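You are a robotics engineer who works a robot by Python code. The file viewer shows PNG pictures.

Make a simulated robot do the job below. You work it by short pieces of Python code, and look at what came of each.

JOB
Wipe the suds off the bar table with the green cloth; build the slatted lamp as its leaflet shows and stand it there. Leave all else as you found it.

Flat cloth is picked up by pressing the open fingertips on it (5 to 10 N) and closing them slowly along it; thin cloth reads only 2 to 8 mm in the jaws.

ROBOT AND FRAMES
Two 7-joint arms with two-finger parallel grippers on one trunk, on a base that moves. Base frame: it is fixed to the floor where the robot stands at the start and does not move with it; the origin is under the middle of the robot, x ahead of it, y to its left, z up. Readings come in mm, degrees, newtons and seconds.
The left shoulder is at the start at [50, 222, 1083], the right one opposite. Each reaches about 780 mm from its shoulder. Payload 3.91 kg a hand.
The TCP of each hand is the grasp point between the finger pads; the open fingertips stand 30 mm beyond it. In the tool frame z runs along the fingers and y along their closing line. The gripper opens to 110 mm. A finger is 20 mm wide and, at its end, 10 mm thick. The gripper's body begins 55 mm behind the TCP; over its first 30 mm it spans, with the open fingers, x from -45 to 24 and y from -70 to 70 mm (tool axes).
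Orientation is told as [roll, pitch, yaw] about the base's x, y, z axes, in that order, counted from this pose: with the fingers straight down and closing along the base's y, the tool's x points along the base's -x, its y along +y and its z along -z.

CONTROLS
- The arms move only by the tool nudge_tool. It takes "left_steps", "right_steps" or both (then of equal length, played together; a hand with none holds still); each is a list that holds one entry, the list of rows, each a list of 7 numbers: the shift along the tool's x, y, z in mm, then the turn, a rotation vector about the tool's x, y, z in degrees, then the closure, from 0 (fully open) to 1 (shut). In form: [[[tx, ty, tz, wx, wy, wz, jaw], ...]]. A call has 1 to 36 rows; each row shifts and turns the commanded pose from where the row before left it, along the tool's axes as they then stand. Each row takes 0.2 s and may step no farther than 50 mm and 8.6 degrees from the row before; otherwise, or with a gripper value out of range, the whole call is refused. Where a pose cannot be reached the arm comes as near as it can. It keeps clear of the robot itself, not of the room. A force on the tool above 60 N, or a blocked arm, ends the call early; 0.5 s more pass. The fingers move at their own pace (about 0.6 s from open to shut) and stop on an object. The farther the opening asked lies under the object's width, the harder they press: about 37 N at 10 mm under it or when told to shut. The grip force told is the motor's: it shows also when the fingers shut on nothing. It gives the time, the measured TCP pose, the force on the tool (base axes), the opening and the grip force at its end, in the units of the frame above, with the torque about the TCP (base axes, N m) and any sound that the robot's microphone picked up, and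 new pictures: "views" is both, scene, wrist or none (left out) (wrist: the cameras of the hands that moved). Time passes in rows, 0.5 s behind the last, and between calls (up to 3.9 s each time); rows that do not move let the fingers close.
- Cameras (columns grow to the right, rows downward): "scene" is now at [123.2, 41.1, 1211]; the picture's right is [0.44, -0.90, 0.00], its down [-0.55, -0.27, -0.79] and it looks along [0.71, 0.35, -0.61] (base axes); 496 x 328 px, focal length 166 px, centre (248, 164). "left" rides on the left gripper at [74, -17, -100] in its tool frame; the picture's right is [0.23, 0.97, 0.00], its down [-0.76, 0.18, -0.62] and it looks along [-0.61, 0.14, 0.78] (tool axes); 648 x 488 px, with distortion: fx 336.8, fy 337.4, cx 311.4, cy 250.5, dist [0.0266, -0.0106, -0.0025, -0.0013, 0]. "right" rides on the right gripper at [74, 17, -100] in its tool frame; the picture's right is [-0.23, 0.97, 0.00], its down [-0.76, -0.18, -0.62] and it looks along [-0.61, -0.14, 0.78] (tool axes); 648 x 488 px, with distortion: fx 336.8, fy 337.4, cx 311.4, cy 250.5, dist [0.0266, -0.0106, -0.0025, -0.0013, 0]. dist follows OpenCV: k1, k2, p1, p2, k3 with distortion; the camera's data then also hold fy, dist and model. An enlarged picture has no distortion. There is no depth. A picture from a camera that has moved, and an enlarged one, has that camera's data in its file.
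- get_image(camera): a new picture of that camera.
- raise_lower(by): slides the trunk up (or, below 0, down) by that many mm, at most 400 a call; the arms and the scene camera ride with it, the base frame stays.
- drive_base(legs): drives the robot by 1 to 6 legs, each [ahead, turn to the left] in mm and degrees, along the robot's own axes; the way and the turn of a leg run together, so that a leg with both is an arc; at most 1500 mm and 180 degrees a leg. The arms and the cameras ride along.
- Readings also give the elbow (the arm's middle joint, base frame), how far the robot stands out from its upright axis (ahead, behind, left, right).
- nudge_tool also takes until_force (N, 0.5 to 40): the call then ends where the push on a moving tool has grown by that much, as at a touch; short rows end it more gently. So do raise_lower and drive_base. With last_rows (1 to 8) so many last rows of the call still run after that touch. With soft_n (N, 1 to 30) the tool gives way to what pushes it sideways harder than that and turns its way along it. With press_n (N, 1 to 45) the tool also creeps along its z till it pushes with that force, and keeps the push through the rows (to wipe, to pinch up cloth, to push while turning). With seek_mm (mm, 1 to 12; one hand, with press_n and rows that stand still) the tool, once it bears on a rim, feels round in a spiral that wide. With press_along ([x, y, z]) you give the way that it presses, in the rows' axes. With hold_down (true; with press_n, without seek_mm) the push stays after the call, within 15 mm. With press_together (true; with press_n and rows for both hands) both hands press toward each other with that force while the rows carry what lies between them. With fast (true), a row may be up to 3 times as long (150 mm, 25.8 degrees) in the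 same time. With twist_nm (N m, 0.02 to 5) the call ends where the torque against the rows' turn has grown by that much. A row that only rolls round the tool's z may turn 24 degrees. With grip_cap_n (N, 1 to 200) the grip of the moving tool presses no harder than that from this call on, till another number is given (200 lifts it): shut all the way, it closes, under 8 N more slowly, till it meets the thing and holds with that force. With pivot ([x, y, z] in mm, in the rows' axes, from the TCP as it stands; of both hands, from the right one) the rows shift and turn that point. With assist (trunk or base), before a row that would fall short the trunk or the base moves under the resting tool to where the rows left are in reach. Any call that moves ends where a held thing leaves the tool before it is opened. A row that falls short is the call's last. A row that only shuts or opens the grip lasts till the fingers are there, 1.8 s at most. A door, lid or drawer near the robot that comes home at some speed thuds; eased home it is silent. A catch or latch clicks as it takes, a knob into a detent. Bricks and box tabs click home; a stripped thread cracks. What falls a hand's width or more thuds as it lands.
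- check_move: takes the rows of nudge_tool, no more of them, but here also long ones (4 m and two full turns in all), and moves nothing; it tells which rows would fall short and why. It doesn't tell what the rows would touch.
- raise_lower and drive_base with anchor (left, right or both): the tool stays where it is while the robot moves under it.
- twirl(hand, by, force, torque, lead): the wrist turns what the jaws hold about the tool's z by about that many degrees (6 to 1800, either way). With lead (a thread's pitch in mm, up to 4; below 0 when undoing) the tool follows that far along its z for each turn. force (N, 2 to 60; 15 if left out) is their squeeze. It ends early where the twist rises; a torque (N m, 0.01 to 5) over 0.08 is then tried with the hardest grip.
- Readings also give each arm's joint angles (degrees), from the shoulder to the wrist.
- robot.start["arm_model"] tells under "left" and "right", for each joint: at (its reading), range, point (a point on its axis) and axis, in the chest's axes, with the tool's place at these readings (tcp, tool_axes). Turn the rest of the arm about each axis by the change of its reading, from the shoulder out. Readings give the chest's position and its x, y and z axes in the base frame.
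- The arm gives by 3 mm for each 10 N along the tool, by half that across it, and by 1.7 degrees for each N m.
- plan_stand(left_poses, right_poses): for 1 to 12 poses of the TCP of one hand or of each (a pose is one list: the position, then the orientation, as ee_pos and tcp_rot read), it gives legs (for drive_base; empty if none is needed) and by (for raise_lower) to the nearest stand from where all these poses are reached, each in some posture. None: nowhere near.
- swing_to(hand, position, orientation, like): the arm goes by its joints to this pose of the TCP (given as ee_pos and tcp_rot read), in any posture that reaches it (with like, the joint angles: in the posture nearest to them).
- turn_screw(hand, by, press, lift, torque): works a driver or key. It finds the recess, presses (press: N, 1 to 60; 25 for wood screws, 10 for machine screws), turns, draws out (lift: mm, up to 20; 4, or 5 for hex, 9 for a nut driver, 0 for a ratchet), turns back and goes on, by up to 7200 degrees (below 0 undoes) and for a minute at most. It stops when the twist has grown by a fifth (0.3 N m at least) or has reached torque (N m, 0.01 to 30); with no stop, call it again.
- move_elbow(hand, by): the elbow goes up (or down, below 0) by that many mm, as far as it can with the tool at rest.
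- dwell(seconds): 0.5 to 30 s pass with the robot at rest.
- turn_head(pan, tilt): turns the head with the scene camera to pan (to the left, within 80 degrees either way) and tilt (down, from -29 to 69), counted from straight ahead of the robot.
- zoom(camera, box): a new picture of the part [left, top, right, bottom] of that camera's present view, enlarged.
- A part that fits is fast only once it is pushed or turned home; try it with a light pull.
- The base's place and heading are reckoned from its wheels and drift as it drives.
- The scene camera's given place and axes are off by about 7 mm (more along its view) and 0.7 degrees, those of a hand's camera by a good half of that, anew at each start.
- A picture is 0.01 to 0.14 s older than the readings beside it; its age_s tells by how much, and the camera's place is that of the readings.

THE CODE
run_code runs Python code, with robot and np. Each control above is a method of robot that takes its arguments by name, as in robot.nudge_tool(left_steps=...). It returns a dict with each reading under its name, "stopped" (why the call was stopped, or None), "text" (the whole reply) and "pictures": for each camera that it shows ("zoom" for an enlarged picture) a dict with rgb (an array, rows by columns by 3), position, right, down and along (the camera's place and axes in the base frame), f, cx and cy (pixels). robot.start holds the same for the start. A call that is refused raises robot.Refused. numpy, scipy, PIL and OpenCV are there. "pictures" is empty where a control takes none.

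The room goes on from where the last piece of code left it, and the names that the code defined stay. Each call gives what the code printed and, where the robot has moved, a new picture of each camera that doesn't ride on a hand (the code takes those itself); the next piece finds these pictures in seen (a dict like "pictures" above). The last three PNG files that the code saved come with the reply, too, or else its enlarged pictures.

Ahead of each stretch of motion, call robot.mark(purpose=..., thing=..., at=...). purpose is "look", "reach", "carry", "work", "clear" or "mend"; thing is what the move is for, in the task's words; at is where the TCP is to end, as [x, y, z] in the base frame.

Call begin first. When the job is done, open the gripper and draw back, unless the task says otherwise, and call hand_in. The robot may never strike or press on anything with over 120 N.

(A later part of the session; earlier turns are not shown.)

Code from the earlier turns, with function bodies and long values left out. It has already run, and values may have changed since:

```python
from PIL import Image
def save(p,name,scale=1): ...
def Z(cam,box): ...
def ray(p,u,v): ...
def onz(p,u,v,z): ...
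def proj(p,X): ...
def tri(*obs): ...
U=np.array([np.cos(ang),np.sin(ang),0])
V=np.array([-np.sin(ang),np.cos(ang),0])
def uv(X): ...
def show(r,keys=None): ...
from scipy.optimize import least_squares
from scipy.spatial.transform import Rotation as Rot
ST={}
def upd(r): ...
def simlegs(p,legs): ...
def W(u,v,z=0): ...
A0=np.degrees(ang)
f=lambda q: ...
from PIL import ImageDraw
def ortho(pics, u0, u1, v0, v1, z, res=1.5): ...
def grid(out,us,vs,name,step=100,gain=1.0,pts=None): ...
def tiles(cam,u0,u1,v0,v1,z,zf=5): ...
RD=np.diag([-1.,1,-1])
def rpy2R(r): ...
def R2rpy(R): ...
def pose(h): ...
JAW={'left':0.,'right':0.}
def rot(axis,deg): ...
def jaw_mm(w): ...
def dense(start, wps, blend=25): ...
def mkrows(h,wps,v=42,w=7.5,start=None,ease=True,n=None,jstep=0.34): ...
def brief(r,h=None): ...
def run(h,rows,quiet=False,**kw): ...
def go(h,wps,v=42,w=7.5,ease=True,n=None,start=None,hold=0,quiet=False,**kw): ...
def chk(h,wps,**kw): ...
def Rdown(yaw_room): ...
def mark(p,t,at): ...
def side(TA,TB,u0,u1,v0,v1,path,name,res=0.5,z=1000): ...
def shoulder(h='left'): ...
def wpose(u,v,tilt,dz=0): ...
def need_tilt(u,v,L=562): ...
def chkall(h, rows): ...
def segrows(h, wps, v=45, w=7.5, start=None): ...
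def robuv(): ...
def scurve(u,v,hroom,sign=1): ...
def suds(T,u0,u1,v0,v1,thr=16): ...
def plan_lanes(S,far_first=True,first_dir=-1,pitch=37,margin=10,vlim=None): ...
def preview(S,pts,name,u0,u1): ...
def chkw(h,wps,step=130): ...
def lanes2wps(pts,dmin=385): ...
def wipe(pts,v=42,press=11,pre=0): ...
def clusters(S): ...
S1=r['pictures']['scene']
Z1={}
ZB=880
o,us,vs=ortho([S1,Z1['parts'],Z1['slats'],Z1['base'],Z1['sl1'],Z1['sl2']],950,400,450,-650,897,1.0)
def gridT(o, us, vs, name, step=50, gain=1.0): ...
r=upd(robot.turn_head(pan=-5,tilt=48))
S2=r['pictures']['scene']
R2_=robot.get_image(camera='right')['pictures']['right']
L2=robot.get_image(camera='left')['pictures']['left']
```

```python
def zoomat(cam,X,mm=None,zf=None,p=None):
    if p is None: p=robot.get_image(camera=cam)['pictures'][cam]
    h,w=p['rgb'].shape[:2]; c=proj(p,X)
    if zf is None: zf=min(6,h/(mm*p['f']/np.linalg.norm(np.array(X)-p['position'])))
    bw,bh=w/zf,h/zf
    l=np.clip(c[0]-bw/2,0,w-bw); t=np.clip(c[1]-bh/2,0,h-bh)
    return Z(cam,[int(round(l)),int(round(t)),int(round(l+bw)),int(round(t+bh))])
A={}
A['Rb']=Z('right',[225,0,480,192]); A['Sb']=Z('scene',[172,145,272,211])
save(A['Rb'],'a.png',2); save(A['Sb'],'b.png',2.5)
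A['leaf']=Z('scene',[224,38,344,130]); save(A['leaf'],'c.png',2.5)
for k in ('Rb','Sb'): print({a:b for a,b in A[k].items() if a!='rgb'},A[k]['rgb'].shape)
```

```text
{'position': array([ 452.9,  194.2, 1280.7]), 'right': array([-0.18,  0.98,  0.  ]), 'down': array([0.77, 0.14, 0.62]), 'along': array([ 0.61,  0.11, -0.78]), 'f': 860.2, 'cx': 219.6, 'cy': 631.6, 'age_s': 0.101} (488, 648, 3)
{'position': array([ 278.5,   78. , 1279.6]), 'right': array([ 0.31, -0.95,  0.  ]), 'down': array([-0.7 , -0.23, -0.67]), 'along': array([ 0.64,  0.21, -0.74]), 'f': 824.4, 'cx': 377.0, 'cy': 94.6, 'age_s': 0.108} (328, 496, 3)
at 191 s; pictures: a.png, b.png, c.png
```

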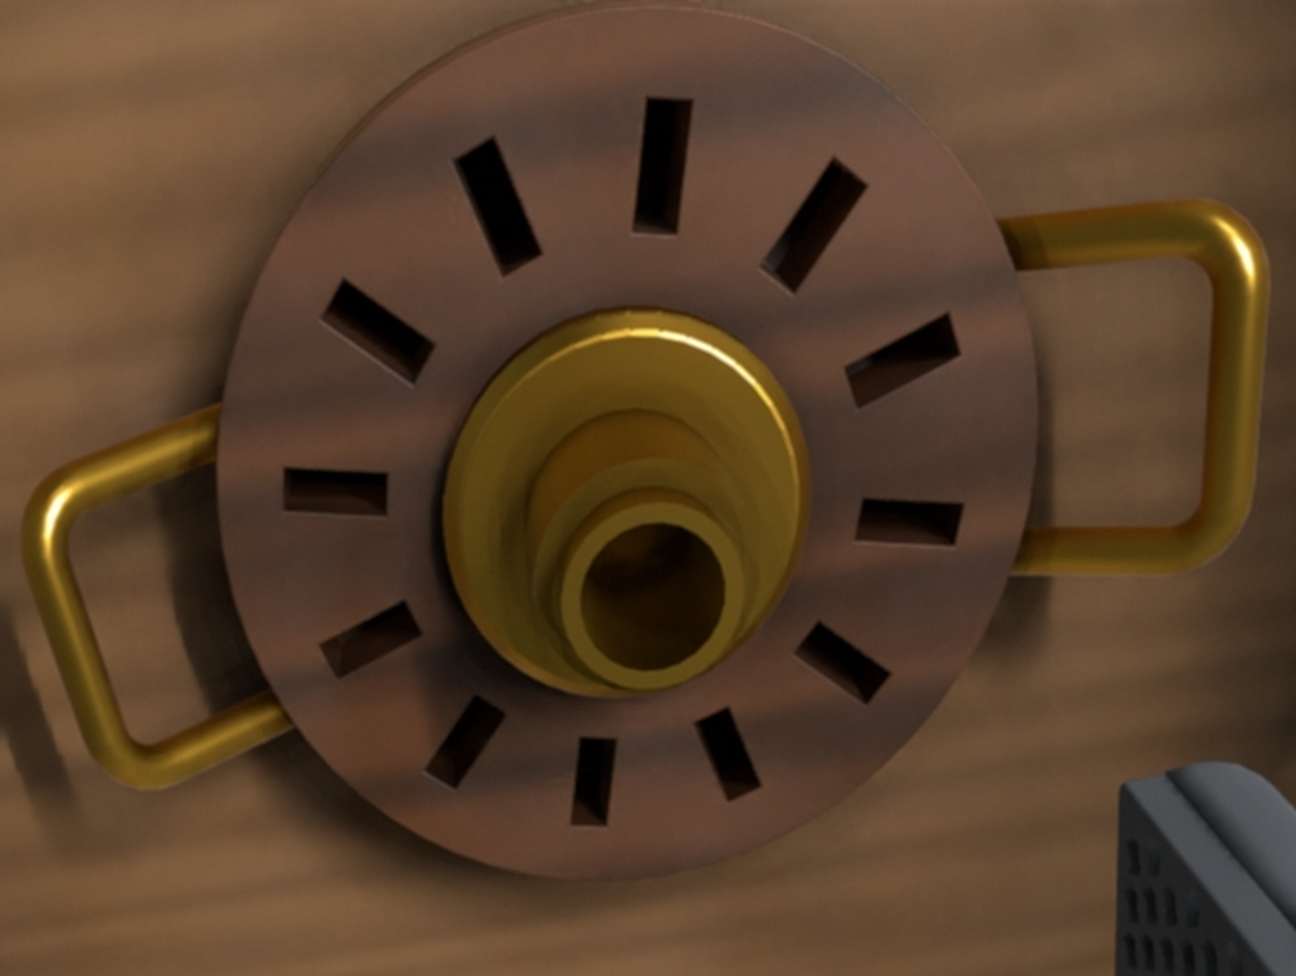

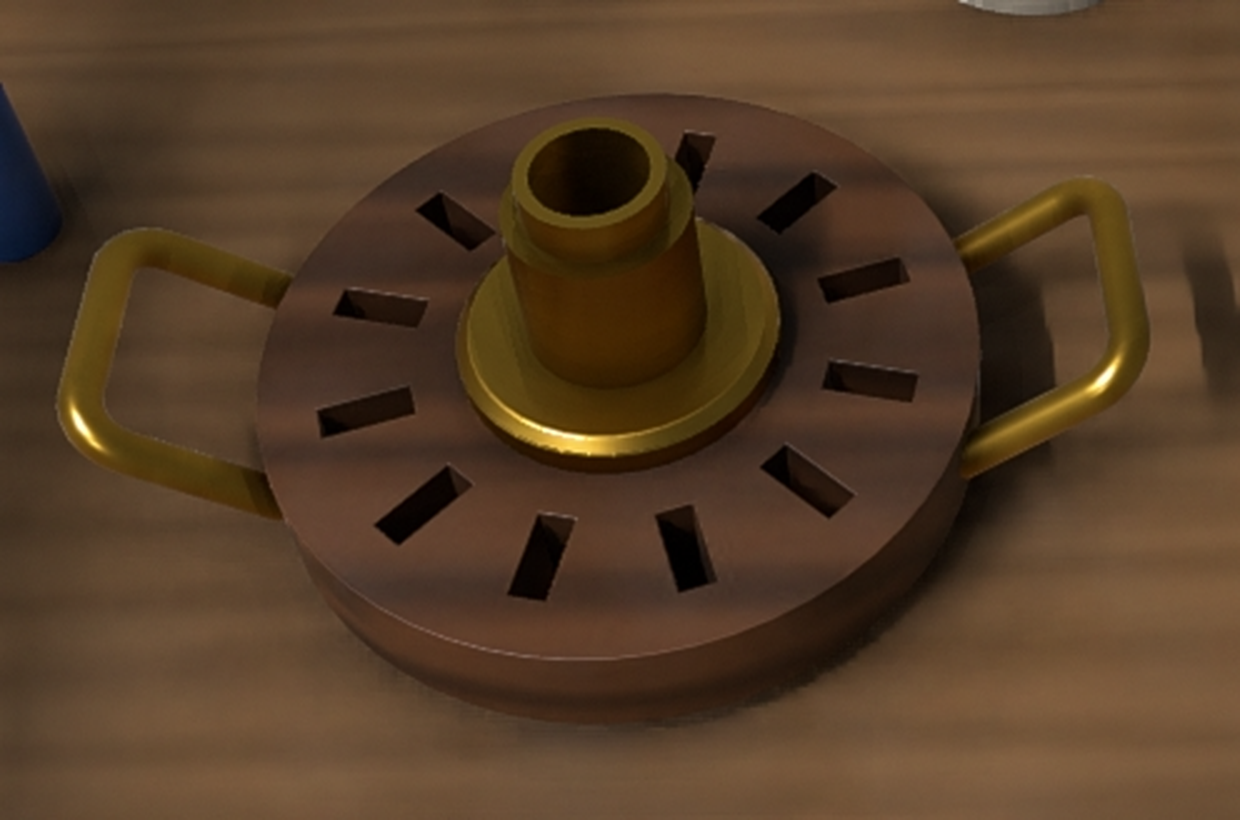

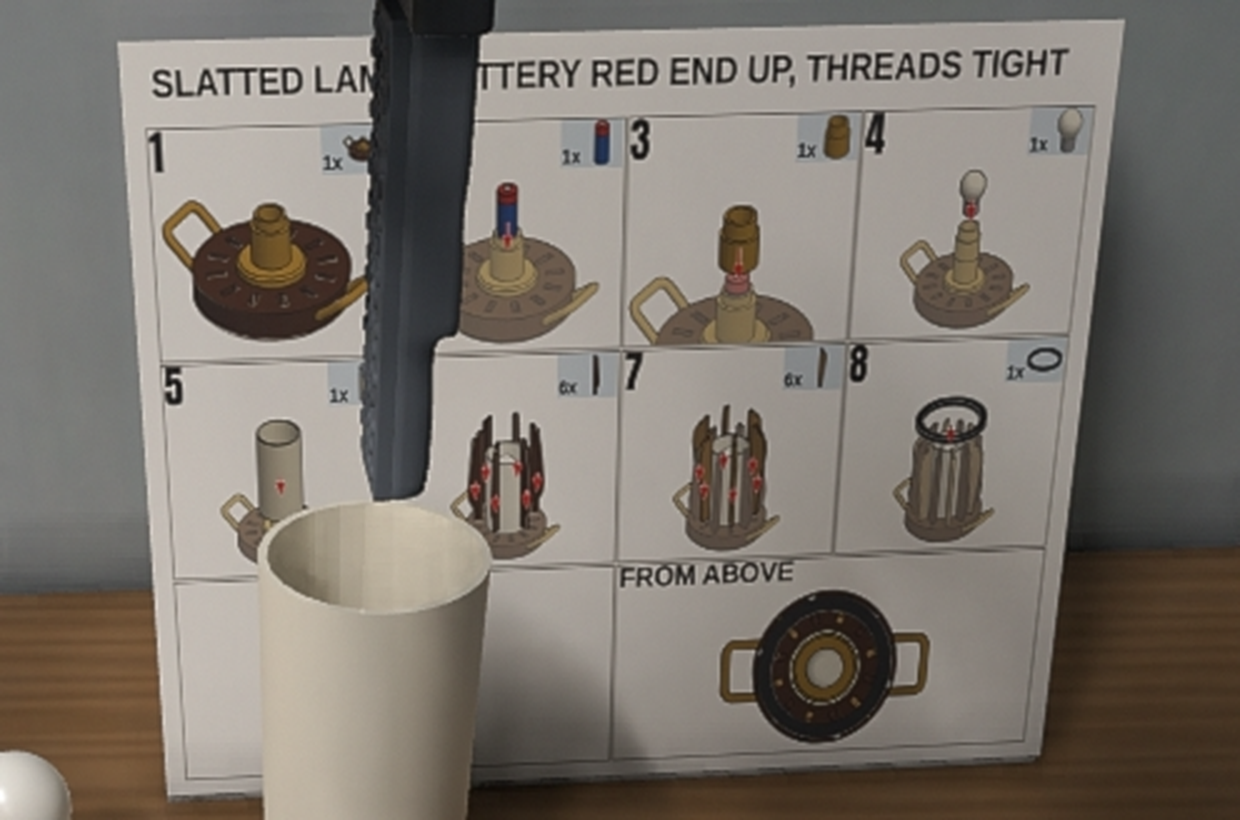

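```python
MM=np.array([U,V,[0,0,1]])   # base->room
CAL={'left':np.zeros(6),'right':np.zeros(6),'scene':np.zeros(6)}
def cp(p,cam,cal=None):
    # picture with room-frame, corrected camera
    c=(CAL if cal is None else cal)[cam]
    R=np.array([p['right'],p['down'],p['along']],float).T
    u_,s_,vt=np.linalg.svd(R); R=MM@(u_@vt)
    q=dict(p); q['position']=MM@np.array(p['position'],float)+R@c[:3]
    R=R@Rot.from_rotvec(np.radians(c[3:])).as_matrix()
    q['right'],q['down'],q['along']=R.T; return q
def slotc(c,k,ri,ro,wd):
    ph=np.radians(c[3]+15+30*k); e=np.array([np.cos(ph),np.sin(ph),0]); t=np.array([-e[1],e[0],0]); C=np.array(c[:3])
    return np.array([C+e*ro+t*wd/2,C+e*ro-t*wd/2,C+e*ri+t*wd/2,C+e*ri-t*wd/2])
obR={5:[(647,97),(693,99),(632,233),(677,235)],4:[(835,156),(868,185),(761,264),(795,294)],3:[(949,312),(961,354),(845,367),(858,408)],2:[(964,504),(956,546),(862,499),(855,541)],1:[(890,674),(867,704),(819,622),(794,654)],0:[(761,786),(729,800),(728,708),(695,723)],11:[(607,826),(571,824),(617,738),(580,737)],10:[(456,788),(425,772),(504,711),(475,695)],9:[(336,678),(319,646),(423,633),(406,600)],8:[(283,509),(284,467),(386,515),(387,474)],7:[(321,318),(344,279),(413,385),(436,346)],6:[(454,160),(494,136),(503,276),(542,254)]}
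obS={5:[(545,600),(508,596),(577,517),(540,513)],6:[(717,583),(679,591),(694,505),(656,513)],7:[(856,494),(831,517),(787,444),(761,467)],8:[(918,373),(914,401),(827,360),(822,388)],9:[(902,257),(910,281),(819,278),(826,302)],10:[(815,172),(837,187),(757,218),(779,233)],4:[(399,545),(375,525),(473,485),(449,465)],3:[(322,437),(317,410),(415,413),(410,386)],2:[(333,315),(343,288),(419,327),(429,300)],1:[(417,210),(441,192),(472,250),(496,233)]}
def res(x):
    cal={'right':x[7:13],'scene':x[13:19]}; out=[]
    for ob,p,cam,s in ((obR,A['Rb'],'right',2),(obS,A['Sb'],'scene',2.5)):
        q=cp(p,cam,cal)
        for k,pts in ob.items(): out.append((proj(q,slotc(x[:4],k,*x[4:7]))-np.array(pts)/s).ravel()/0.5)
    out+= [x[7:10]/2.3,x[10:13]/0.25,x[13:16]/4,x[16:19]/0.42]
    return np.concatenate(out)
f=least_squares(res,np.r_[600,20,900,0,45,63,7,np.zeros(12)]); x=f.x
sd=np.sqrt(np.diag(np.linalg.inv(f.jac.T@f.jac)))
print(x[:7],sd[:7],x[7:],np.std(f.fun))
CAL['right']=x[7:13].copy();CAL['scene']=x[13:19].copy(); LB=x[:4].copy(); SLOT=x[4:7].copy()
qR=cp(A['Rb'],'right');qS=cp(A['Sb'],'scene')
print('post top',tri((qR,653/2,596/2),(qS,590/2.5,172/2.5)))
zt=tri((qR,653/2,596/2),(qS,590/2.5,172/2.5))[0][2]
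def rad(q,s,pts,z,c): return [round(float(np.linalg.norm(onz(q,a/s,b/s,z)[:2]-c[:2])),1) for a,b in pts]
print('bore',rad(qR,2,[(581,596),(725,596),(653,522),(653,670)],zt,LB),'neck',rad(qR,2,[(561,596),(745,596),(653,689)],zt,LB))
print('rim',rad(qR,2,[(217,480),(1037,420),(600,880),(640,6)],LB[2],LB))
print('collar',rad(qR,2,[(444,510),(810,490),(630,307)],LB[2]+5,LB))
print('handleL',tri((qR,1236/2,385/2),(qS,97/2.5,335/2.5)),'handleR',tri((qR,78/2,640/2),(qS,1118/2.5,285/2.5)))
```

```text
[601.44  25.56 896.69   0.14  50.16  71.73   8.31] [4.29 2.3  8.92 0.21 1.14 1.63 0.2 ] [-1.1  -0.08  0.82 -0.13  0.16 -0.   -3.49 -0.76 -2.13 -0.31 -0.01  0.21] 0.8557373962424959
post top (array([600.91,  25.56, 956.84]), [0.1, 0.1])
bore [13.2, 13.2, 13.5, 13.1] neck [16.9, 16.9, 16.8]
rim [85.7, 85.3, 85.7, 85.6]
collar [38.1, 38.1, 38.3]
handleL (array([599.04, 143.86, 913.75]), [0.1, 0.1]) handleR (array([600.33, -93.08, 909.35]), [0.0, 0.0])
at 191 s; pictures: none, as the robot has not moved
```

```python
def B(X): return MM.T@np.array(X,float)   # room->base
A['Sbat']=zoomat('scene',B([670,190,900]),zf=6); A['Rbat']=zoomat('right',B([670,190,900]),zf=6); A['Lbat']=zoomat('left',B([670,190,900]),zf=5)
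A['Ssoc']=zoomat('scene',B([510,300,890]),zf=6); A['Lsoc']=zoomat('left',B([510,300,890]),zf=5)
A['Sbul']=zoomat('scene',B([770,-20,930]),zf=4); A['Rbul']=zoomat('right',B([770,-20,930]),zf=3)
def montage(ps,name,scale=1,cols=2):
    ims=[Image.fromarray(p['rgb']) if isinstance(p,dict) else p for p in ps]
    W_=int(648*scale);H_=int(488*scale); rows=(len(ims)+cols-1)//cols
    out=Image.new('RGB',(W_*cols,H_*rows))
    for i,im in enumerate(ims): out.paste(im.resize((int(im.width*scale),int(im.height*scale)),Image.LANCZOS),((i%cols)*W_,(i//cols)*H_))
    out.save(name)
montage([A['Sbat'],A['Rbat'],A['Lbat'],A['Ssoc']],'a.png')
montage([A['Lsoc'],A['Sbul'],A['Rbul']],'b.png')
```

```text
at 191 s; pictures: a.png, b.png
```

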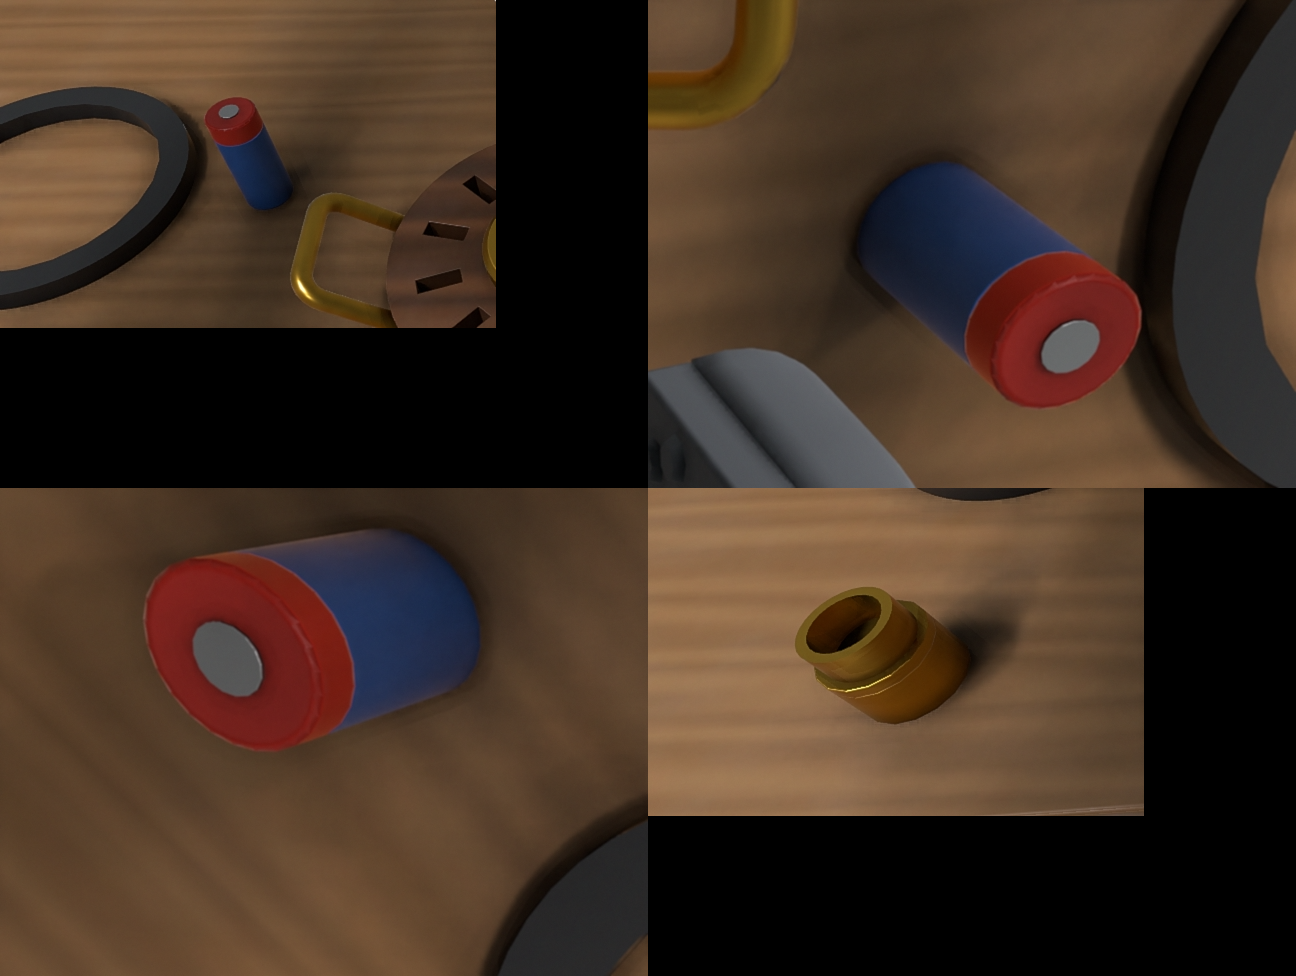

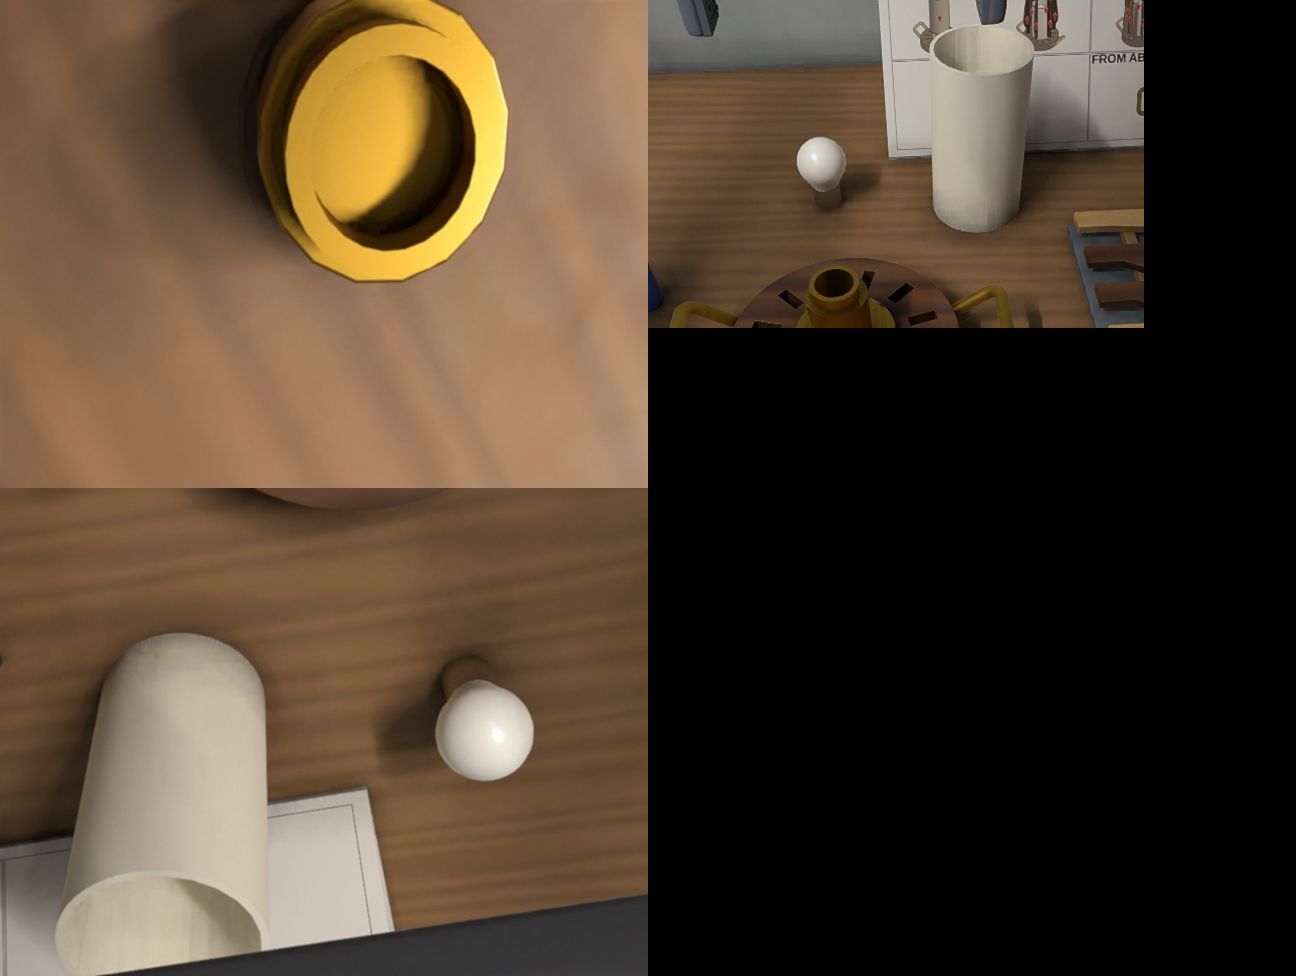

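```python
def C(k): return cp(A[k],{'S':'scene','R':'right','L':'left'}[k[0]])
PO={'bat':[('Sbat',229,111.5),('Rbat',1070.5-648,347),('Lbat',227.5,658.5-488)],
    'soc':[('Ssoc',844-648,622.5-488),('Lsoc',392,153)],
    'bulb':[('Sbul',821.5-648,160),('Rbul',485,733-488)]}
def res2(x):
    cal={'right':x[7:13],'scene':x[13:19],'left':x[19:25]}; out=[res(x[:19]),x[19:22]/2.3,x[22:25]/0.25]
    for i,(n,ob) in enumerate(PO.items()):
        for k,a,b in ob: out.append((proj(cp(A[k],{'S':'scene','R':'right','L':'left'}[k[0]],cal),x[25+3*i:28+3*i])-[a,b])/1.5)
    return np.concatenate(out)
f=least_squares(res2,np.r_[x[:19],np.zeros(6),670,190,930,510,300,920,770,50,930]); x2=f.x
sd=np.sqrt(np.diag(np.linalg.inv(f.jac.T@f.jac)))
print(x2[:7],sd[:7]);print(x2[7:25].reshape(3,6));print(x2[25:].reshape(3,3),sd[25:].reshape(3,3))
CAL['right']=x2[7:13].copy();CAL['scene']=x2[13:19].copy();CAL['left']=x2[19:25].copy(); LB=x2[:4].copy(); SLOT=x2[4:7].copy()
BAT,SOC,BULB=x2[25:].reshape(3,3)
def zat(q,a,b,c,R=0):
    # height at which the ray passes the near side of an upright cylinder round c
    o,d=ray(q,a,b); dh=np.linalg.norm(d[:2]); t=((c[:2]-o[:2])@d[:2]/dh-R)/dh; return round(float(o[2]+t*d[2]),1)
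def side_r(q,a,b,c):
    o,d=ray(q,a,b); n=np.array([-d[1],d[0]])/np.linalg.norm(d[:2]); return round(float((o[:2]-c[:2])@n),1)
print('bat r',side_r(C('Rbat'),866-648,268,BAT),side_r(C('Rbat'),975-648,176,BAT),'bottom',zat(C('Sbat'),275,207,BAT,11.5),zat(C('Rbat'),888-648,183,BAT,11.5))
print('soc r',rad(C('Lsoc'),1,[(286,153),(385,282),(312,153),(476,140),(390,250)],SOC[2],SOC),side_r(C('Ssoc'),955-648,635-488,SOC),side_r(C('Ssoc'),850-648,707-488,SOC),'bottom',zat(C('Ssoc'),940-648,705-488,SOC,22),'shoulder',zat(C('Ssoc'),897-648,677-488,SOC,22))
print('bulb r',side_r(C('Rbul'),436,733-488,BULB),side_r(C('Rbul'),534,733-488,BULB),'cap',side_r(C('Sbul'),815-648,198,BULB),side_r(C('Sbul'),841-648,195,BULB),'bottom',zat(C('Sbul'),829-648,208,BULB,12),'cap top',zat(C('Sbul'),826-648,192,BULB,12))
DIF=tri((C('Sbul'),982-648,50),(C('Rbul'),163,938-488));print('dif',DIF);DIF=DIF[0]
print(side_r(C('Sbul'),932-648,100,DIF),side_r(C('Sbul'),1029-648,100,DIF),side_r(C('Rbul'),88,780-488,DIF),side_r(C('Rbul'),266,780-488,DIF),'bottom',zat(C('Sbul'),975-648,231,DIF,41))
qR=C('Rb');qS=C('Sb')
PT=tri((qR,653/2,596/2),(qS,590/2.5,172/2.5))[0]; print('post top',PT,'base bottom',zat(qS,610/2.5,722/2.5,LB,85.3),'post shoulder',zat(qS,598/2.5,272/2.5,LB,21),'post r',side_r(qS,520/2.5,310/2.5,LB),'collar top',zat(qS,618/2.5,387/2.5,LB,21))
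print('handles',tri((qR,1236/2,385/2),(qS,97/2.5,335/2.5)),tri((qR,78/2,640/2),(qS,1118/2.5,285/2.5)))
```

```text
[597.13  25.56 903.62   0.2   49.4   70.65   8.18] [2.4  1.89 4.79 0.21 0.59 0.84 0.11]
[[-1.4  -1.14 -1.65 -0.09  0.19 -0.06]
 [-3.79 -1.83 -2.67 -0.3  -0.08  0.17]
 [-1.99 -0.21  1.92 -0.05 -0.05 -0.09]]
[[675.99 194.48 933.92]
 [507.64 308.71 921.19]
 [792.72  51.29 921.07]] [[2.98 2.05 4.03]
 [1.85 2.84 4.22]
 [6.11 2.2  6.43]]
bat r -12.3 12.0 bottom 870.6 869.3
soc r [16.8, 18.1, 12.7, 13.4, 13.5] -20.8 21.7 bottom 873.1 shoulder 901.8
bulb r -21.3 20.5 cap 11.6 -13.0 bottom 874.9 cap top 894.0
dif (array([ 780.33,  -89.73, 1026.32]), [0.7, 0.7])
39.6 -40.9 -38.8 41.1 bottom 873.8
post top [596.68  25.56 962.79] base bottom 884.5 post shoulder 953.7 post r 21.1 collar top 914.3
handles (array([594.64, 142.08, 920.44]), [0.1, 0.1]) (array([596.19, -91.31, 916.04]), [0.0, 0.0])
at 191 s; pictures: none, as the robot has not moved
```

```python
def Rr(yaw,lean=0,lean_az=None):
    # room-frame tool attitude: fingers down, turned by yaw; lean = about the closing line (+: fingers point away from the camera side)
    return rot([0,0,1],yaw)@RD@rot([0,1,0],-lean)
def rp(h): p,R=pose(h); return MM@p,MM@R
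def tob(wps): return [(None if w[0] is None else MM.T@np.array(w[0],float),None if len(w)<2 or w[1] is None else MM.T@w[1],w[2] if len(w)>2 else None) for w in wps]
def G(h,wps,**kw): return go(h,tob(wps),**kw)
def K(h,wps,**kw): return chk(h,tob(wps),**kw)
def mk(p,t,at): mark(p,t,B(at))
def both(wl,wr,v=42,w=7.5,dry=False,**kw):
    a=mkrows('left',tob(wl),v,w); b=mkrows('right',tob(wr),v,w); n=max(len(a),len(b))
    a+= [[0,0,0,0,0,0,a[-1][6]]]*(n-len(a)); b+=[[0,0,0,0,0,0,b[-1][6]]]*(n-len(b))
    if dry: print(n,robot.check_move(left_steps=[a[:36]],right_steps=[b[:36]])['text'][:700]); return
    for i in range(0,n,36):
        r=upd(robot.nudge_tool(left_steps=[a[i:i+36]],right_steps=[b[i:i+36]],**kw)); JAW['left']=a[i:i+36][-1][6]; JAW['right']=b[i:i+36][-1][6]
        if r['stopped'] or 'out of reach' in r['text']: break
    brief(r); return r
print((Rr(0,10))[:,2], np.allclose(MM@Rdown(30),Rr(30)))
wl=[((BAT[0],BAT[1],1010),Rr(50),jaw_mm(55))]; wr=[((640,-250,1150),Rr(20),0)]
both(wl,wr,dry=True)
K('left',[((BULB[0],BULB[1],940),Rr(0),0.5)])
K('left',[((BULB[0],BULB[1],940),Rr(-14,8),0.5)])
K('right',[((DIF[0],DIF[1],1020),Rr(15,0),0)])
mk('reach','battery',(BAT[0],BAT[1],952))
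r=both(wl,wr,views='wrist')
A['L1']=r['pictures']['left'];A['R1']=r['pictures']['right']
montage([A['L1'],A['R1']],'a.png')
```

```text
[ 0.17  0.   -0.98] True
8 every row is in reach
11 rows: left hand would fall short: row 6, 7, 8, 9, 10, 11 (row 6: joint 1, 2 at its end (1 is at the shoulder); short by 7.0 mm and 1.0 degrees; no clear posture reaches the last pose from here; it does with the base 100.0 mm ahead and 0.0 to the left; it does with the tool turned by [11.0, -28.0, 0.0] degrees about the base axes; with assist the robot looks for a place from which the rows are in reach)
11 rows: left hand would fall short: row 7, 8, 9, 10, 11 (row 7: joint 1, 2 at its end (1 is at the shoulder); short by 34.0 mm and 4.0 degrees; another posture of the arm reaches the last pose; with assist the robot looks for a place from which the rows are in reach)
8 rows: every row is in reach
left uv [ 674.6  196.  1009.6] rot [-0.1, -0.2, 72.4] F [-0.4, 0.3, -0.2] M [-0.03, 0.02, -0.03] w 55.1 gf 0.1 q [-62.5, 146.9, 52.5, 82.7, 116.3, -73.3, 87.2]
right uv [ 640.2 -249.9 1151.5] rot [0.1, 0.0, 42.4] F [0.1, 0.1, 0.0] M [-0.03, 0.0, 0.01] w 109.7 gf 0.1 q [112.4, 43.0, -90.1, 85.5, -74.4, 106.2, -154.4]
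  t 193.0 stopped None ["left joints allow a turn about the tool's z of: [260.0, -80.0]", "right joints allow a turn about the tool's z of: [340.0, -20.0]", 'stops so far: 1']
at 193 s; pictures: scene, a.png
```

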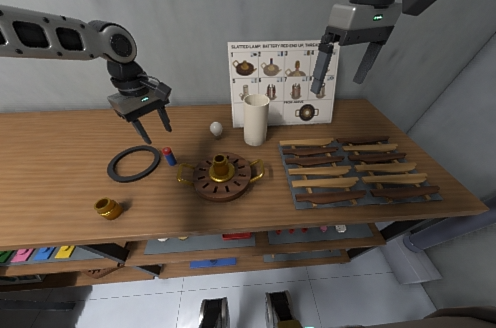

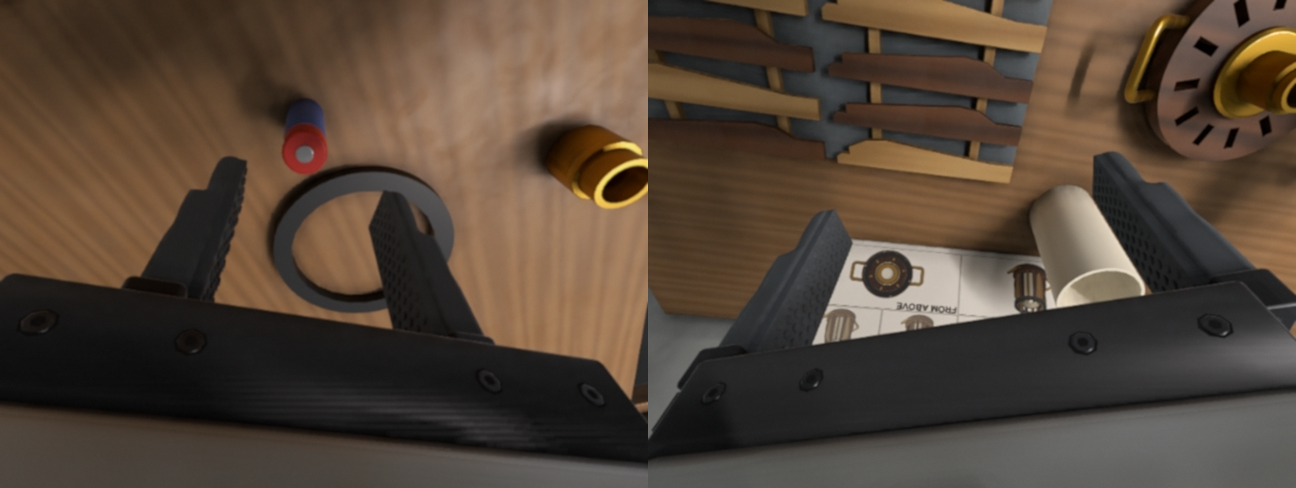

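```python
A['Rleaf']=Z('right',[185,232,425,322]); Image.fromarray(A['Rleaf']['rgb'][::-1,::-1]).resize((1296,976),Image.LANCZOS).save('a.png')
A['Lbat2']=zoomat('left',B([676,195,920]),zf=5); A['Lsoc2']=zoomat('left',B(SOC),zf=4); A['Rb2']=Z('right',[440,0,648,170])
A['Sleaf']=Z('scene',[230,50,340,128]); save(A['Sleaf'],'c.png',2.5)
montage([A['Lbat2'],A['Lsoc2'],A['Rb2']],'b.png')
AM=robot.start['arm_model']
def fk(h,q,full=False):
    m=AM[h]; R=np.eye(3); t=np.zeros(3); pts=[]; axs=[]
    for i in range(7):
        a=np.array(m['axis'][i]); a=a/np.linalg.norm(a); p=np.array(m['point'][i])
        pts.append(R@p+t); axs.append(R@a)
        Ri=Rot.from_rotvec(a*np.radians(q[i]-m['at'][i])).as_matrix()
        t=t+R@(p-Ri@p); R=R@Ri
    P=R@np.array(m['tcp'])+t; RT=R@np.array(m['tool_axes']).T
    return (P,RT,np.array(pts),np.array(axs)) if full else (P,RT)
def chest():
    hd=ST['robot x, y, heading'][2]-A0; return MM@np.array(ST['chest position']),rot([0,0,1],hd)
CH=chest()
def fkr(h,q):
    P,R,pts,ax=fk(h,q,True); return CH[1]@P+CH[0],CH[1]@R,pts@CH[1].T+CH[0],ax@CH[1].T
for h in ('left','right'):
    P,R,_,_=fkr(h,ST[h+'_joint angles']); print(P,rp(h)[0],np.degrees(Rot.from_matrix(R.T@rp(h)[1]).as_rotvec()))
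LIM=np.array(AM['left']['range'])
def ik(h,P,R,q0,it=60,center=0.0):
    q=np.array(q0,float); mid=LIM.mean(1); half=(LIM[:,1]-LIM[:,0])/2
    for _ in range(it):
        p,r,pts,ax=fkr(h,q); e=np.r_[(P-p)/200,Rot.from_matrix(R@r.T).as_rotvec()]
        J=np.vstack([np.cross(ax,p-pts).T/200,ax.T])
        Ji=J.T@np.linalg.inv(J@J.T+1e-4*np.eye(6)); dq=Ji@e
        if center: dq+=(np.eye(7)-Ji@J)@(-center*((q-mid)/half)**5)
        dq*=min(1,0.3/max(abs(dq).max(),1e-9)); q=np.clip(q+np.degrees(dq),LIM[:,0],LIM[:,1])
    p,r,pts,ax=fkr(h,q); return q,np.linalg.norm(P-p)+np.degrees(Rot.from_matrix(R@r.T).magnitude()),pts[3]
for nm,P,R in [('post',(597,25,1000),Rr(0)),('post50',(597,25,1000),Rr(50)),('bat',(676,195,950),Rr(50)),('soc',(508,309,910),Rr(0)),('bulb',(793,51,935),Rr(-14,8)),('slat',(540,25,1120),Rr(0)),('slat',(660,25,1120),Rr(-150))]:
    q,e,el=ik('left',np.array(P,float),R,[80,30,-70,70,-70,100,-60],150,0.3); print(nm,q.round(),round(e,1),el.round())
```

```text
[ 675.54  195.01 1008.68] [ 674.62  196.01 1009.6 ] [ 0.15 -0.04 -0.06]
[ 640.75 -250.93 1148.55] [ 640.23 -249.93 1151.5 ] [-0.06  0.01 -0.07]
post [ 102.   22. -100.   96.  -80.   83. -108.] 0.0 [ 488.  291. 1219.]
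post50 [ 102.   21. -101.   96.  -79.   83.  -59.] 0.0 [ 487.  290. 1222.]
bat [ 92.  39. -98.  83. -88.  84. -88.] 0.0 [ 450.  372. 1170.]
soc [  70.   78.  -82.  121.  -99.   82. -138.] 0.0 [ 281.  483. 1141.]
bulb [  86.    0.  -93.   31.  -92.   78. -164.] 0.0 [ 508.  182. 1145.]
slat [ 120.   24.  -97.  102.  -62.   90. -104.] 0.0 [ 453.  300. 1302.]
slat [ 116.   13. -103.   70.  -64.   93.   84.] 0.0 [ 477.  247. 1288.]
at 193 s; pictures: a.png, c.png, b.png
```

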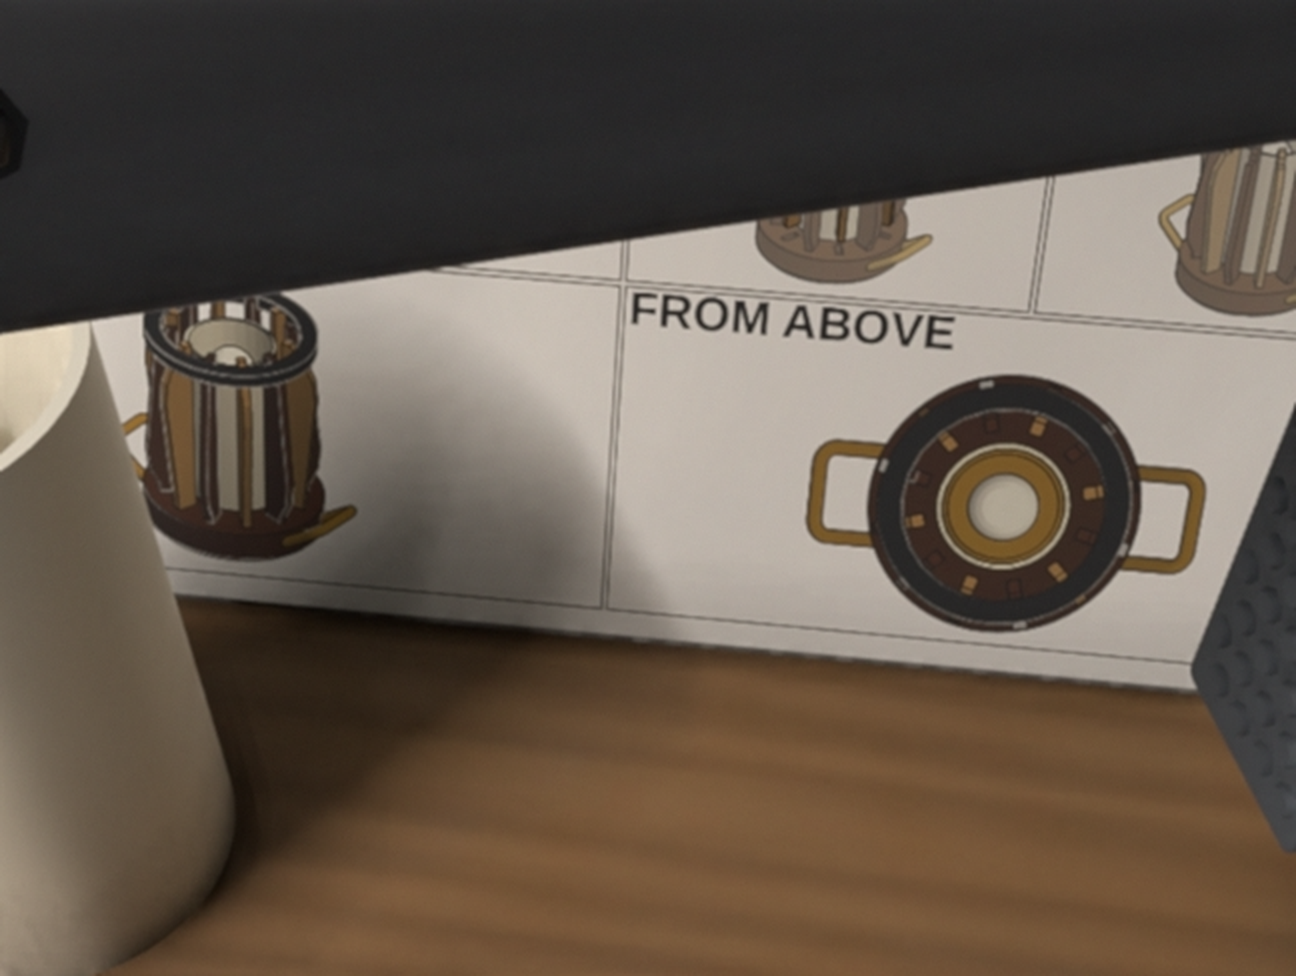

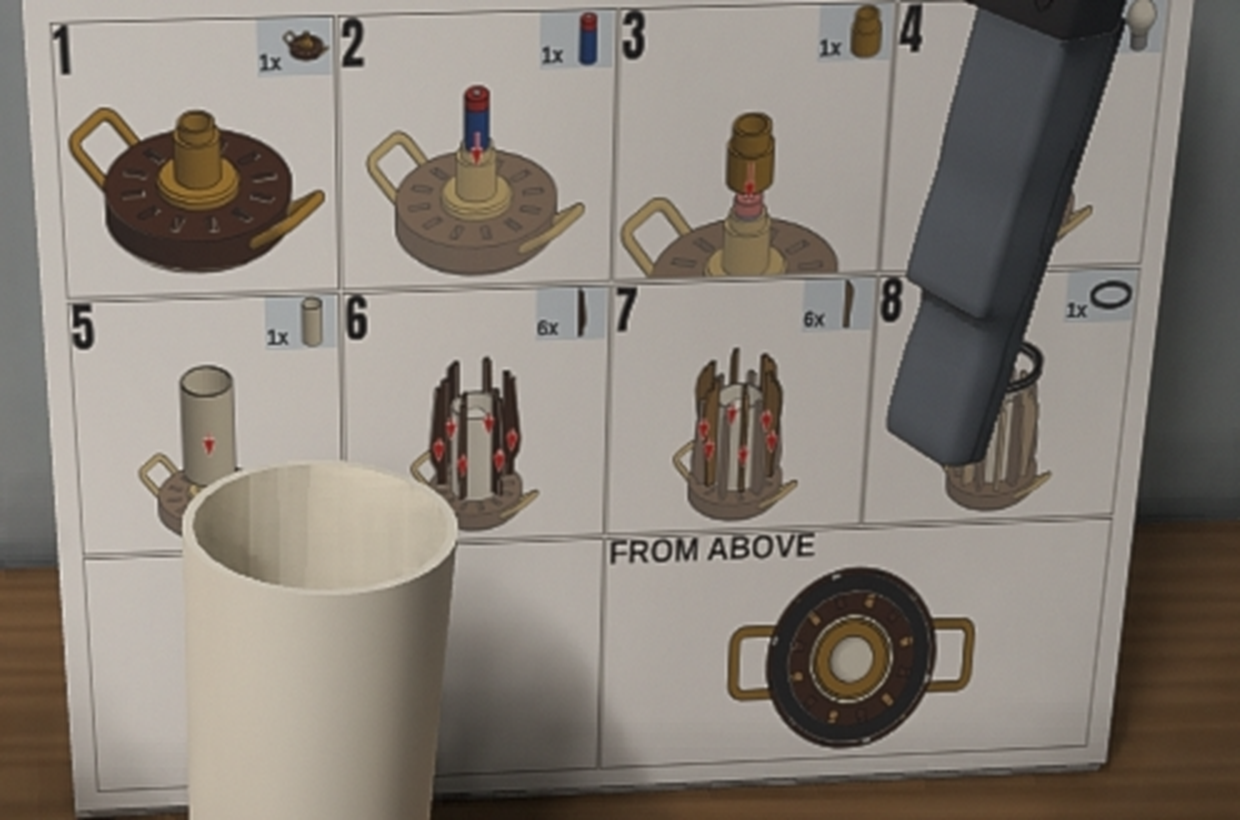

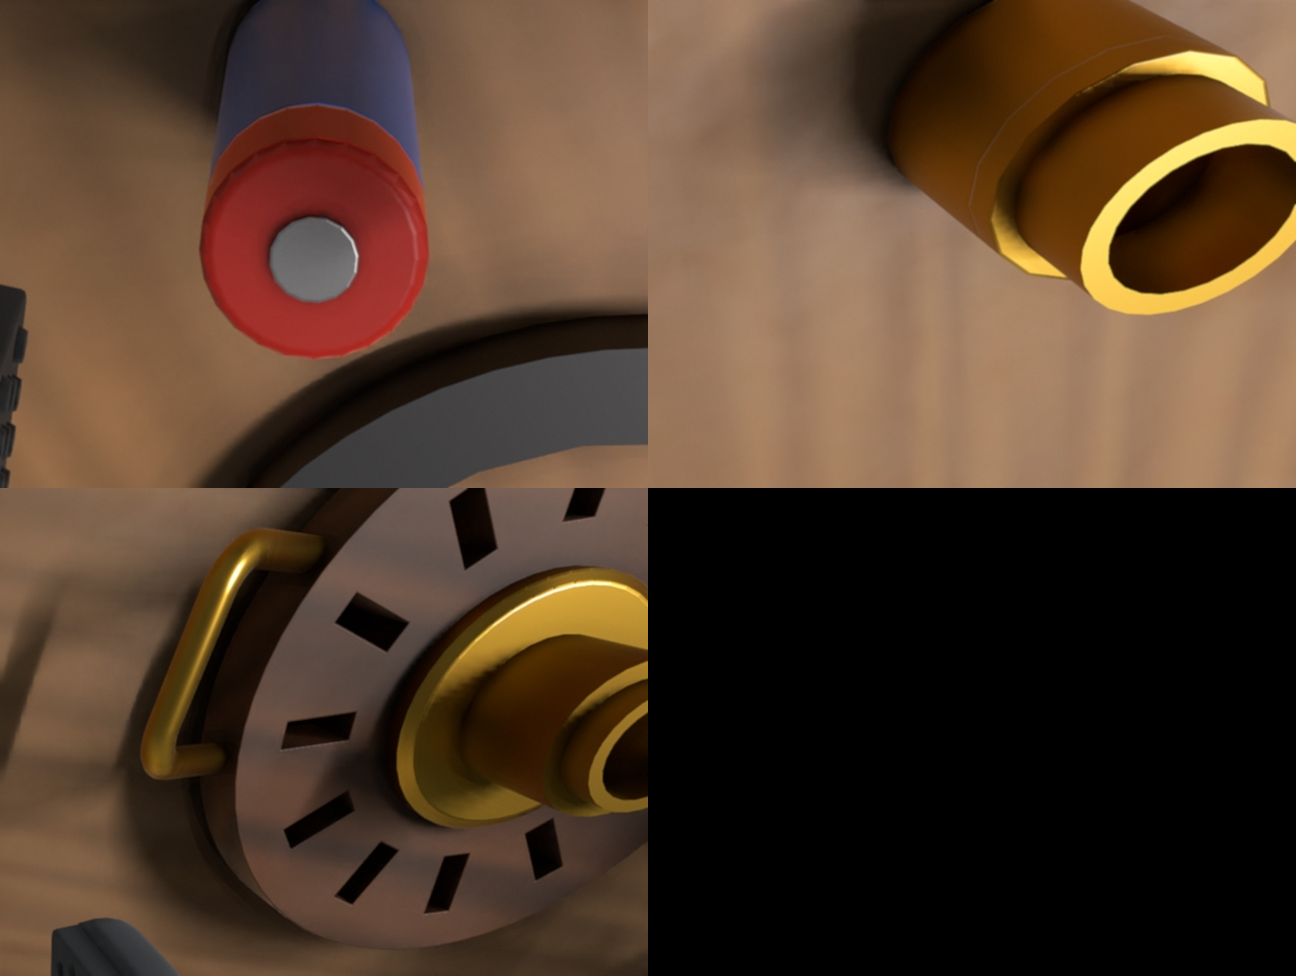

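```python
q0=np.array(ST['left_joint angles'])
for P0,P1 in [((600,300,1150),(650,230,1100)),((520,420,1180),(620,260,1120)),((675,195,1100),(650,230,1100))]:
    qa,e,_=ik('left',np.array(P0,float),Rr(50),q0,80,0.1)
    for qs in ([92,39,-98,83,-88,84,-88],[92,39,-98,83,92,-84,92]):
        qb,e2,_=ik('left',np.array(P1,float),Rr(50),qs,80,0.1)
        tr=np.array([fkr('left',qa+(qb-qa)*t)[0] for t in np.linspace(0,1,21)])
        line=np.array(P0)+np.outer(np.linspace(0,1,21),np.array(P1)-P0)
        print(P0,qa.round(),round(e,1),qb.round(),'dev',np.linalg.norm(tr-line,axis=1).max().round(),tr.min(0).round(),tr.max(0).round())
for k in range(12):
    ph=15+30*k; P=LB[:3]+[56*np.cos(np.radians(ph)),56*np.sin(np.radians(ph)),0]; P[2]=1090
    yaw=(ph-180+75)%360-75
    q,e,el=ik('left',P,Rr(yaw),[110,24,-97,96,-70,90,np.clip(yaw-104,-170,170)],150,0.3); print(k,ph,yaw,q.round(),round(e,1),el.round())
```

```text
(600, 300, 1150) [-34. 131.  43.  91. 123. -91.  76.] 0.0 [ 114.   45. -103.   85.  -73.   96.  -91.] dev 344.0 [ 600.  170. 1090.] [ 721.  595. 1252.]
(600, 300, 1150) [-34. 131.  43.  91. 123. -91.  76.] 0.0 [112.  45. -99.  85. 105. -98.  89.] dev 227.0 [ 516.  230. 1022.] [ 650.  473. 1163.]
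(520, 420, 1180) [ -4. 121.  15.  92. 122. -97.  59.] 0.0 [ 119.   52. -103.   91.  -72.   99.  -92.] dev 258.0 [ 520.  183. 1114.] [ 712.  598. 1276.]
(520, 420, 1180) [ -4. 121.  15.  92. 122. -97.  59.] 0.0 [ 116.   52. -100.   91.  106. -101.   88.] dev 134.0 [ 487.  260. 1051.] [ 620.  468. 1180.]
(675, 195, 1100) [-55. 147.  57.  78. 121. -85.  85.] 3.3 [ 114.   45. -103.   85.  -73.   96.  -91.] dev 470.0 [ 650.  190. 1086.] [ 732.  633. 1313.]
(675, 195, 1100) [-55. 147.  57.  78. 121. -85.  85.] 3.3 [112.  45. -99.  85. 105. -98.  89.] dev 355.0 [ 513.  198. 1009.] [ 675.  531. 1180.]
0 15 195 [ 113.   18. -102.   78.  -68.   90.   72.] 0.0 [ 478.  271. 1272.]
1 45 225 [ 114.   23. -103.   85.  -68.   89.  103.] 0.0 [ 467.  299. 1276.]
2 75 255 [ 118.   28. -107.   93.  -65.   86.  135.] 0.0 [ 451.  319. 1289.]
3 105 -75 [ 103.   32.  -84.  100.  -77.  100. -172.] 13.5 [ 465.  338. 1224.]
4 135 -45 [ 110.   31.  -92.  105.  -71.   93. -152.] 0.0 [ 457.  335. 1257.]
5 165 -15 [ 115.   27.  -97.  106.  -67.   89. -118.] 0.0 [ 458.  316. 1278.]
6 195 15 [117.  21. -98. 103. -66.  86. -87.] 0.0 [ 465.  289. 1289.]
7 225 45 [116.  16. -99.  96. -65.  86. -59.] 0.0 [ 472.  262. 1291.]
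8 255 75 [ 115.   12. -100.   88.  -65.   87.  -33.] 0.0 [ 478.  241. 1287.]
9 285 105 [ 114.   10. -100.   80.  -66.   88.   -8.] 0.0 [ 483.  230. 1281.]
10 315 135 [ 113.   10. -101.   75.  -67.   89.   17.] 0.0 [ 485.  232. 1275.]
11 345 165 [ 112.   13. -102.   74.  -68.   90.   43.] 0.0 [ 484.  246. 1272.]
at 193 s; pictures: none, as the robot has not moved
```

```python
best=[]
cur=rp('left')[0]
for P0 in [(u,v,1130) for u in (440,500,560,620) for v in (380,450,520,590)]:
    qa,e,_=ik('left',np.array(P0,float),Rr(50),q0,40,0.1)
    if e>0.5: continue
    for P1 in [(u,v,1110) for u in (560,620,680) for v in (260,340,420)]:
        qb,e2,_=ik('left',np.array(P1,float),Rr(50),[92,39,-98,83,-88,84,-88],30,0.1)
        if e2>0.5: continue
        tr=np.array([fkr('left',qa+(qb-qa)*t)[0] for t in np.linspace(0,1,15)])
        a=np.array(P0,float);d=np.array(P1)-a; s=np.clip((tr-a)@d/(d@d),0,1); dev=np.linalg.norm(tr-(a+np.outer(s,d)),axis=1).max()
        best.append((round(dev),round(np.linalg.norm(a-cur)+np.linalg.norm(np.diff(tr,axis=0),axis=1).sum()+np.linalg.norm(np.array(P1)-cur)),P0,P1,tr[:,2].min().round(),qa.round(),qb.round()))
for b in sorted([b for b in best if b[0]<195],key=lambda b:b[1])[:6]: print(b)
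print(sorted(best,key=lambda b:b[0])[0])
```

```text
(191, 1382, (560, 520, 1130), (620, 260, 1110), np.float64(1102.0), array([-25., 116.,  25.,  70., 113., -96.,  42.]), array([115.,  52., -99.,  92., -75., 100., -91.]))
(188, 1553, (560, 590, 1130), (560, 260, 1110), np.float64(1109.0), array([-36., 119.,  29.,  49., 114., -97.,  25.]), array([117.,  61., -97., 107., -73., 102., -84.]))
(188, 1553, (560, 590, 1130), (560, 260, 1110), np.float64(1109.0), array([-36., 119.,  29.,  49., 114., -97.,  25.]), array([117.,  61., -97., 107., -73., 102., -84.]))
at 193 s; pictures: none, as the robot has not moved
```

```python
mk('reach','battery',(BAT[0],BAT[1],952))
r=G('left',[((640,290,1090),Rr(50)),((560,520,1130),Rr(50))])
try:
    r=upd(robot.swing_to(hand='left',position=[float(a) for a in B((620,260,1110))],orientation=[0,0,float(A0+50)],like=[115,52,-99,92,-75,100,-91])); brief(r,'left')
    r=G('left',[((BAT[0],BAT[1],1040),Rr(50)),((BAT[0],BAT[1],1000),Rr(50))],views='wrist')
    A['L2']=r['pictures']['left']; A['Lbat3']=zoomat('left',B([676,195,920]),zf=4)
    montage([A['L2'],A['Lbat3']],'a.png')
except robot.Refused as e: print('refused',e)
```

```text
left uv [ 563.4  520.  1130.3] rot [0.3, 0.1, 72.0] F [0.2, -0.4, -0.5] M [-0.04, -0.01, 0.01] w 55.1 gf 0.1 q [-36.9, 111.4, 45.9, 68.7, 103.5, -102.6, 43.0]
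  t 195.6 stopped None ["left joints allow a turn about the tool's z of: [210.0, -130.0]", 'stops so far: 1']
left uv [ 620.4  261.1 1109.7] rot [-0.3, 0.0, 72.1] F [-0.4, 0.0, 0.9] M [0.03, 0.01, -0.02] w 55.1 gf 0.0 q [115.2, 52.1, -100.2, 91.7, -74.4, 99.1, -91.6]
  t 201.8 stopped None ['stops so far: 1']
left uv [673.6 197.5 998.4] rot [0.2, 0.1, 72.1] F [-0.3, 0.9, -0.4] M [-0.01, 0.03, 0.02] w 55.1 gf 0.1 q [102.7, 38.6, -105.1, 82.6, -79.1, 84.6, -88.9]
  t 203.1 stopped None ["left joints allow a turn about the tool's z of: [80.0, -270.0]", 'stops so far: 1']
at 203 s; pictures: scene, a.png
```

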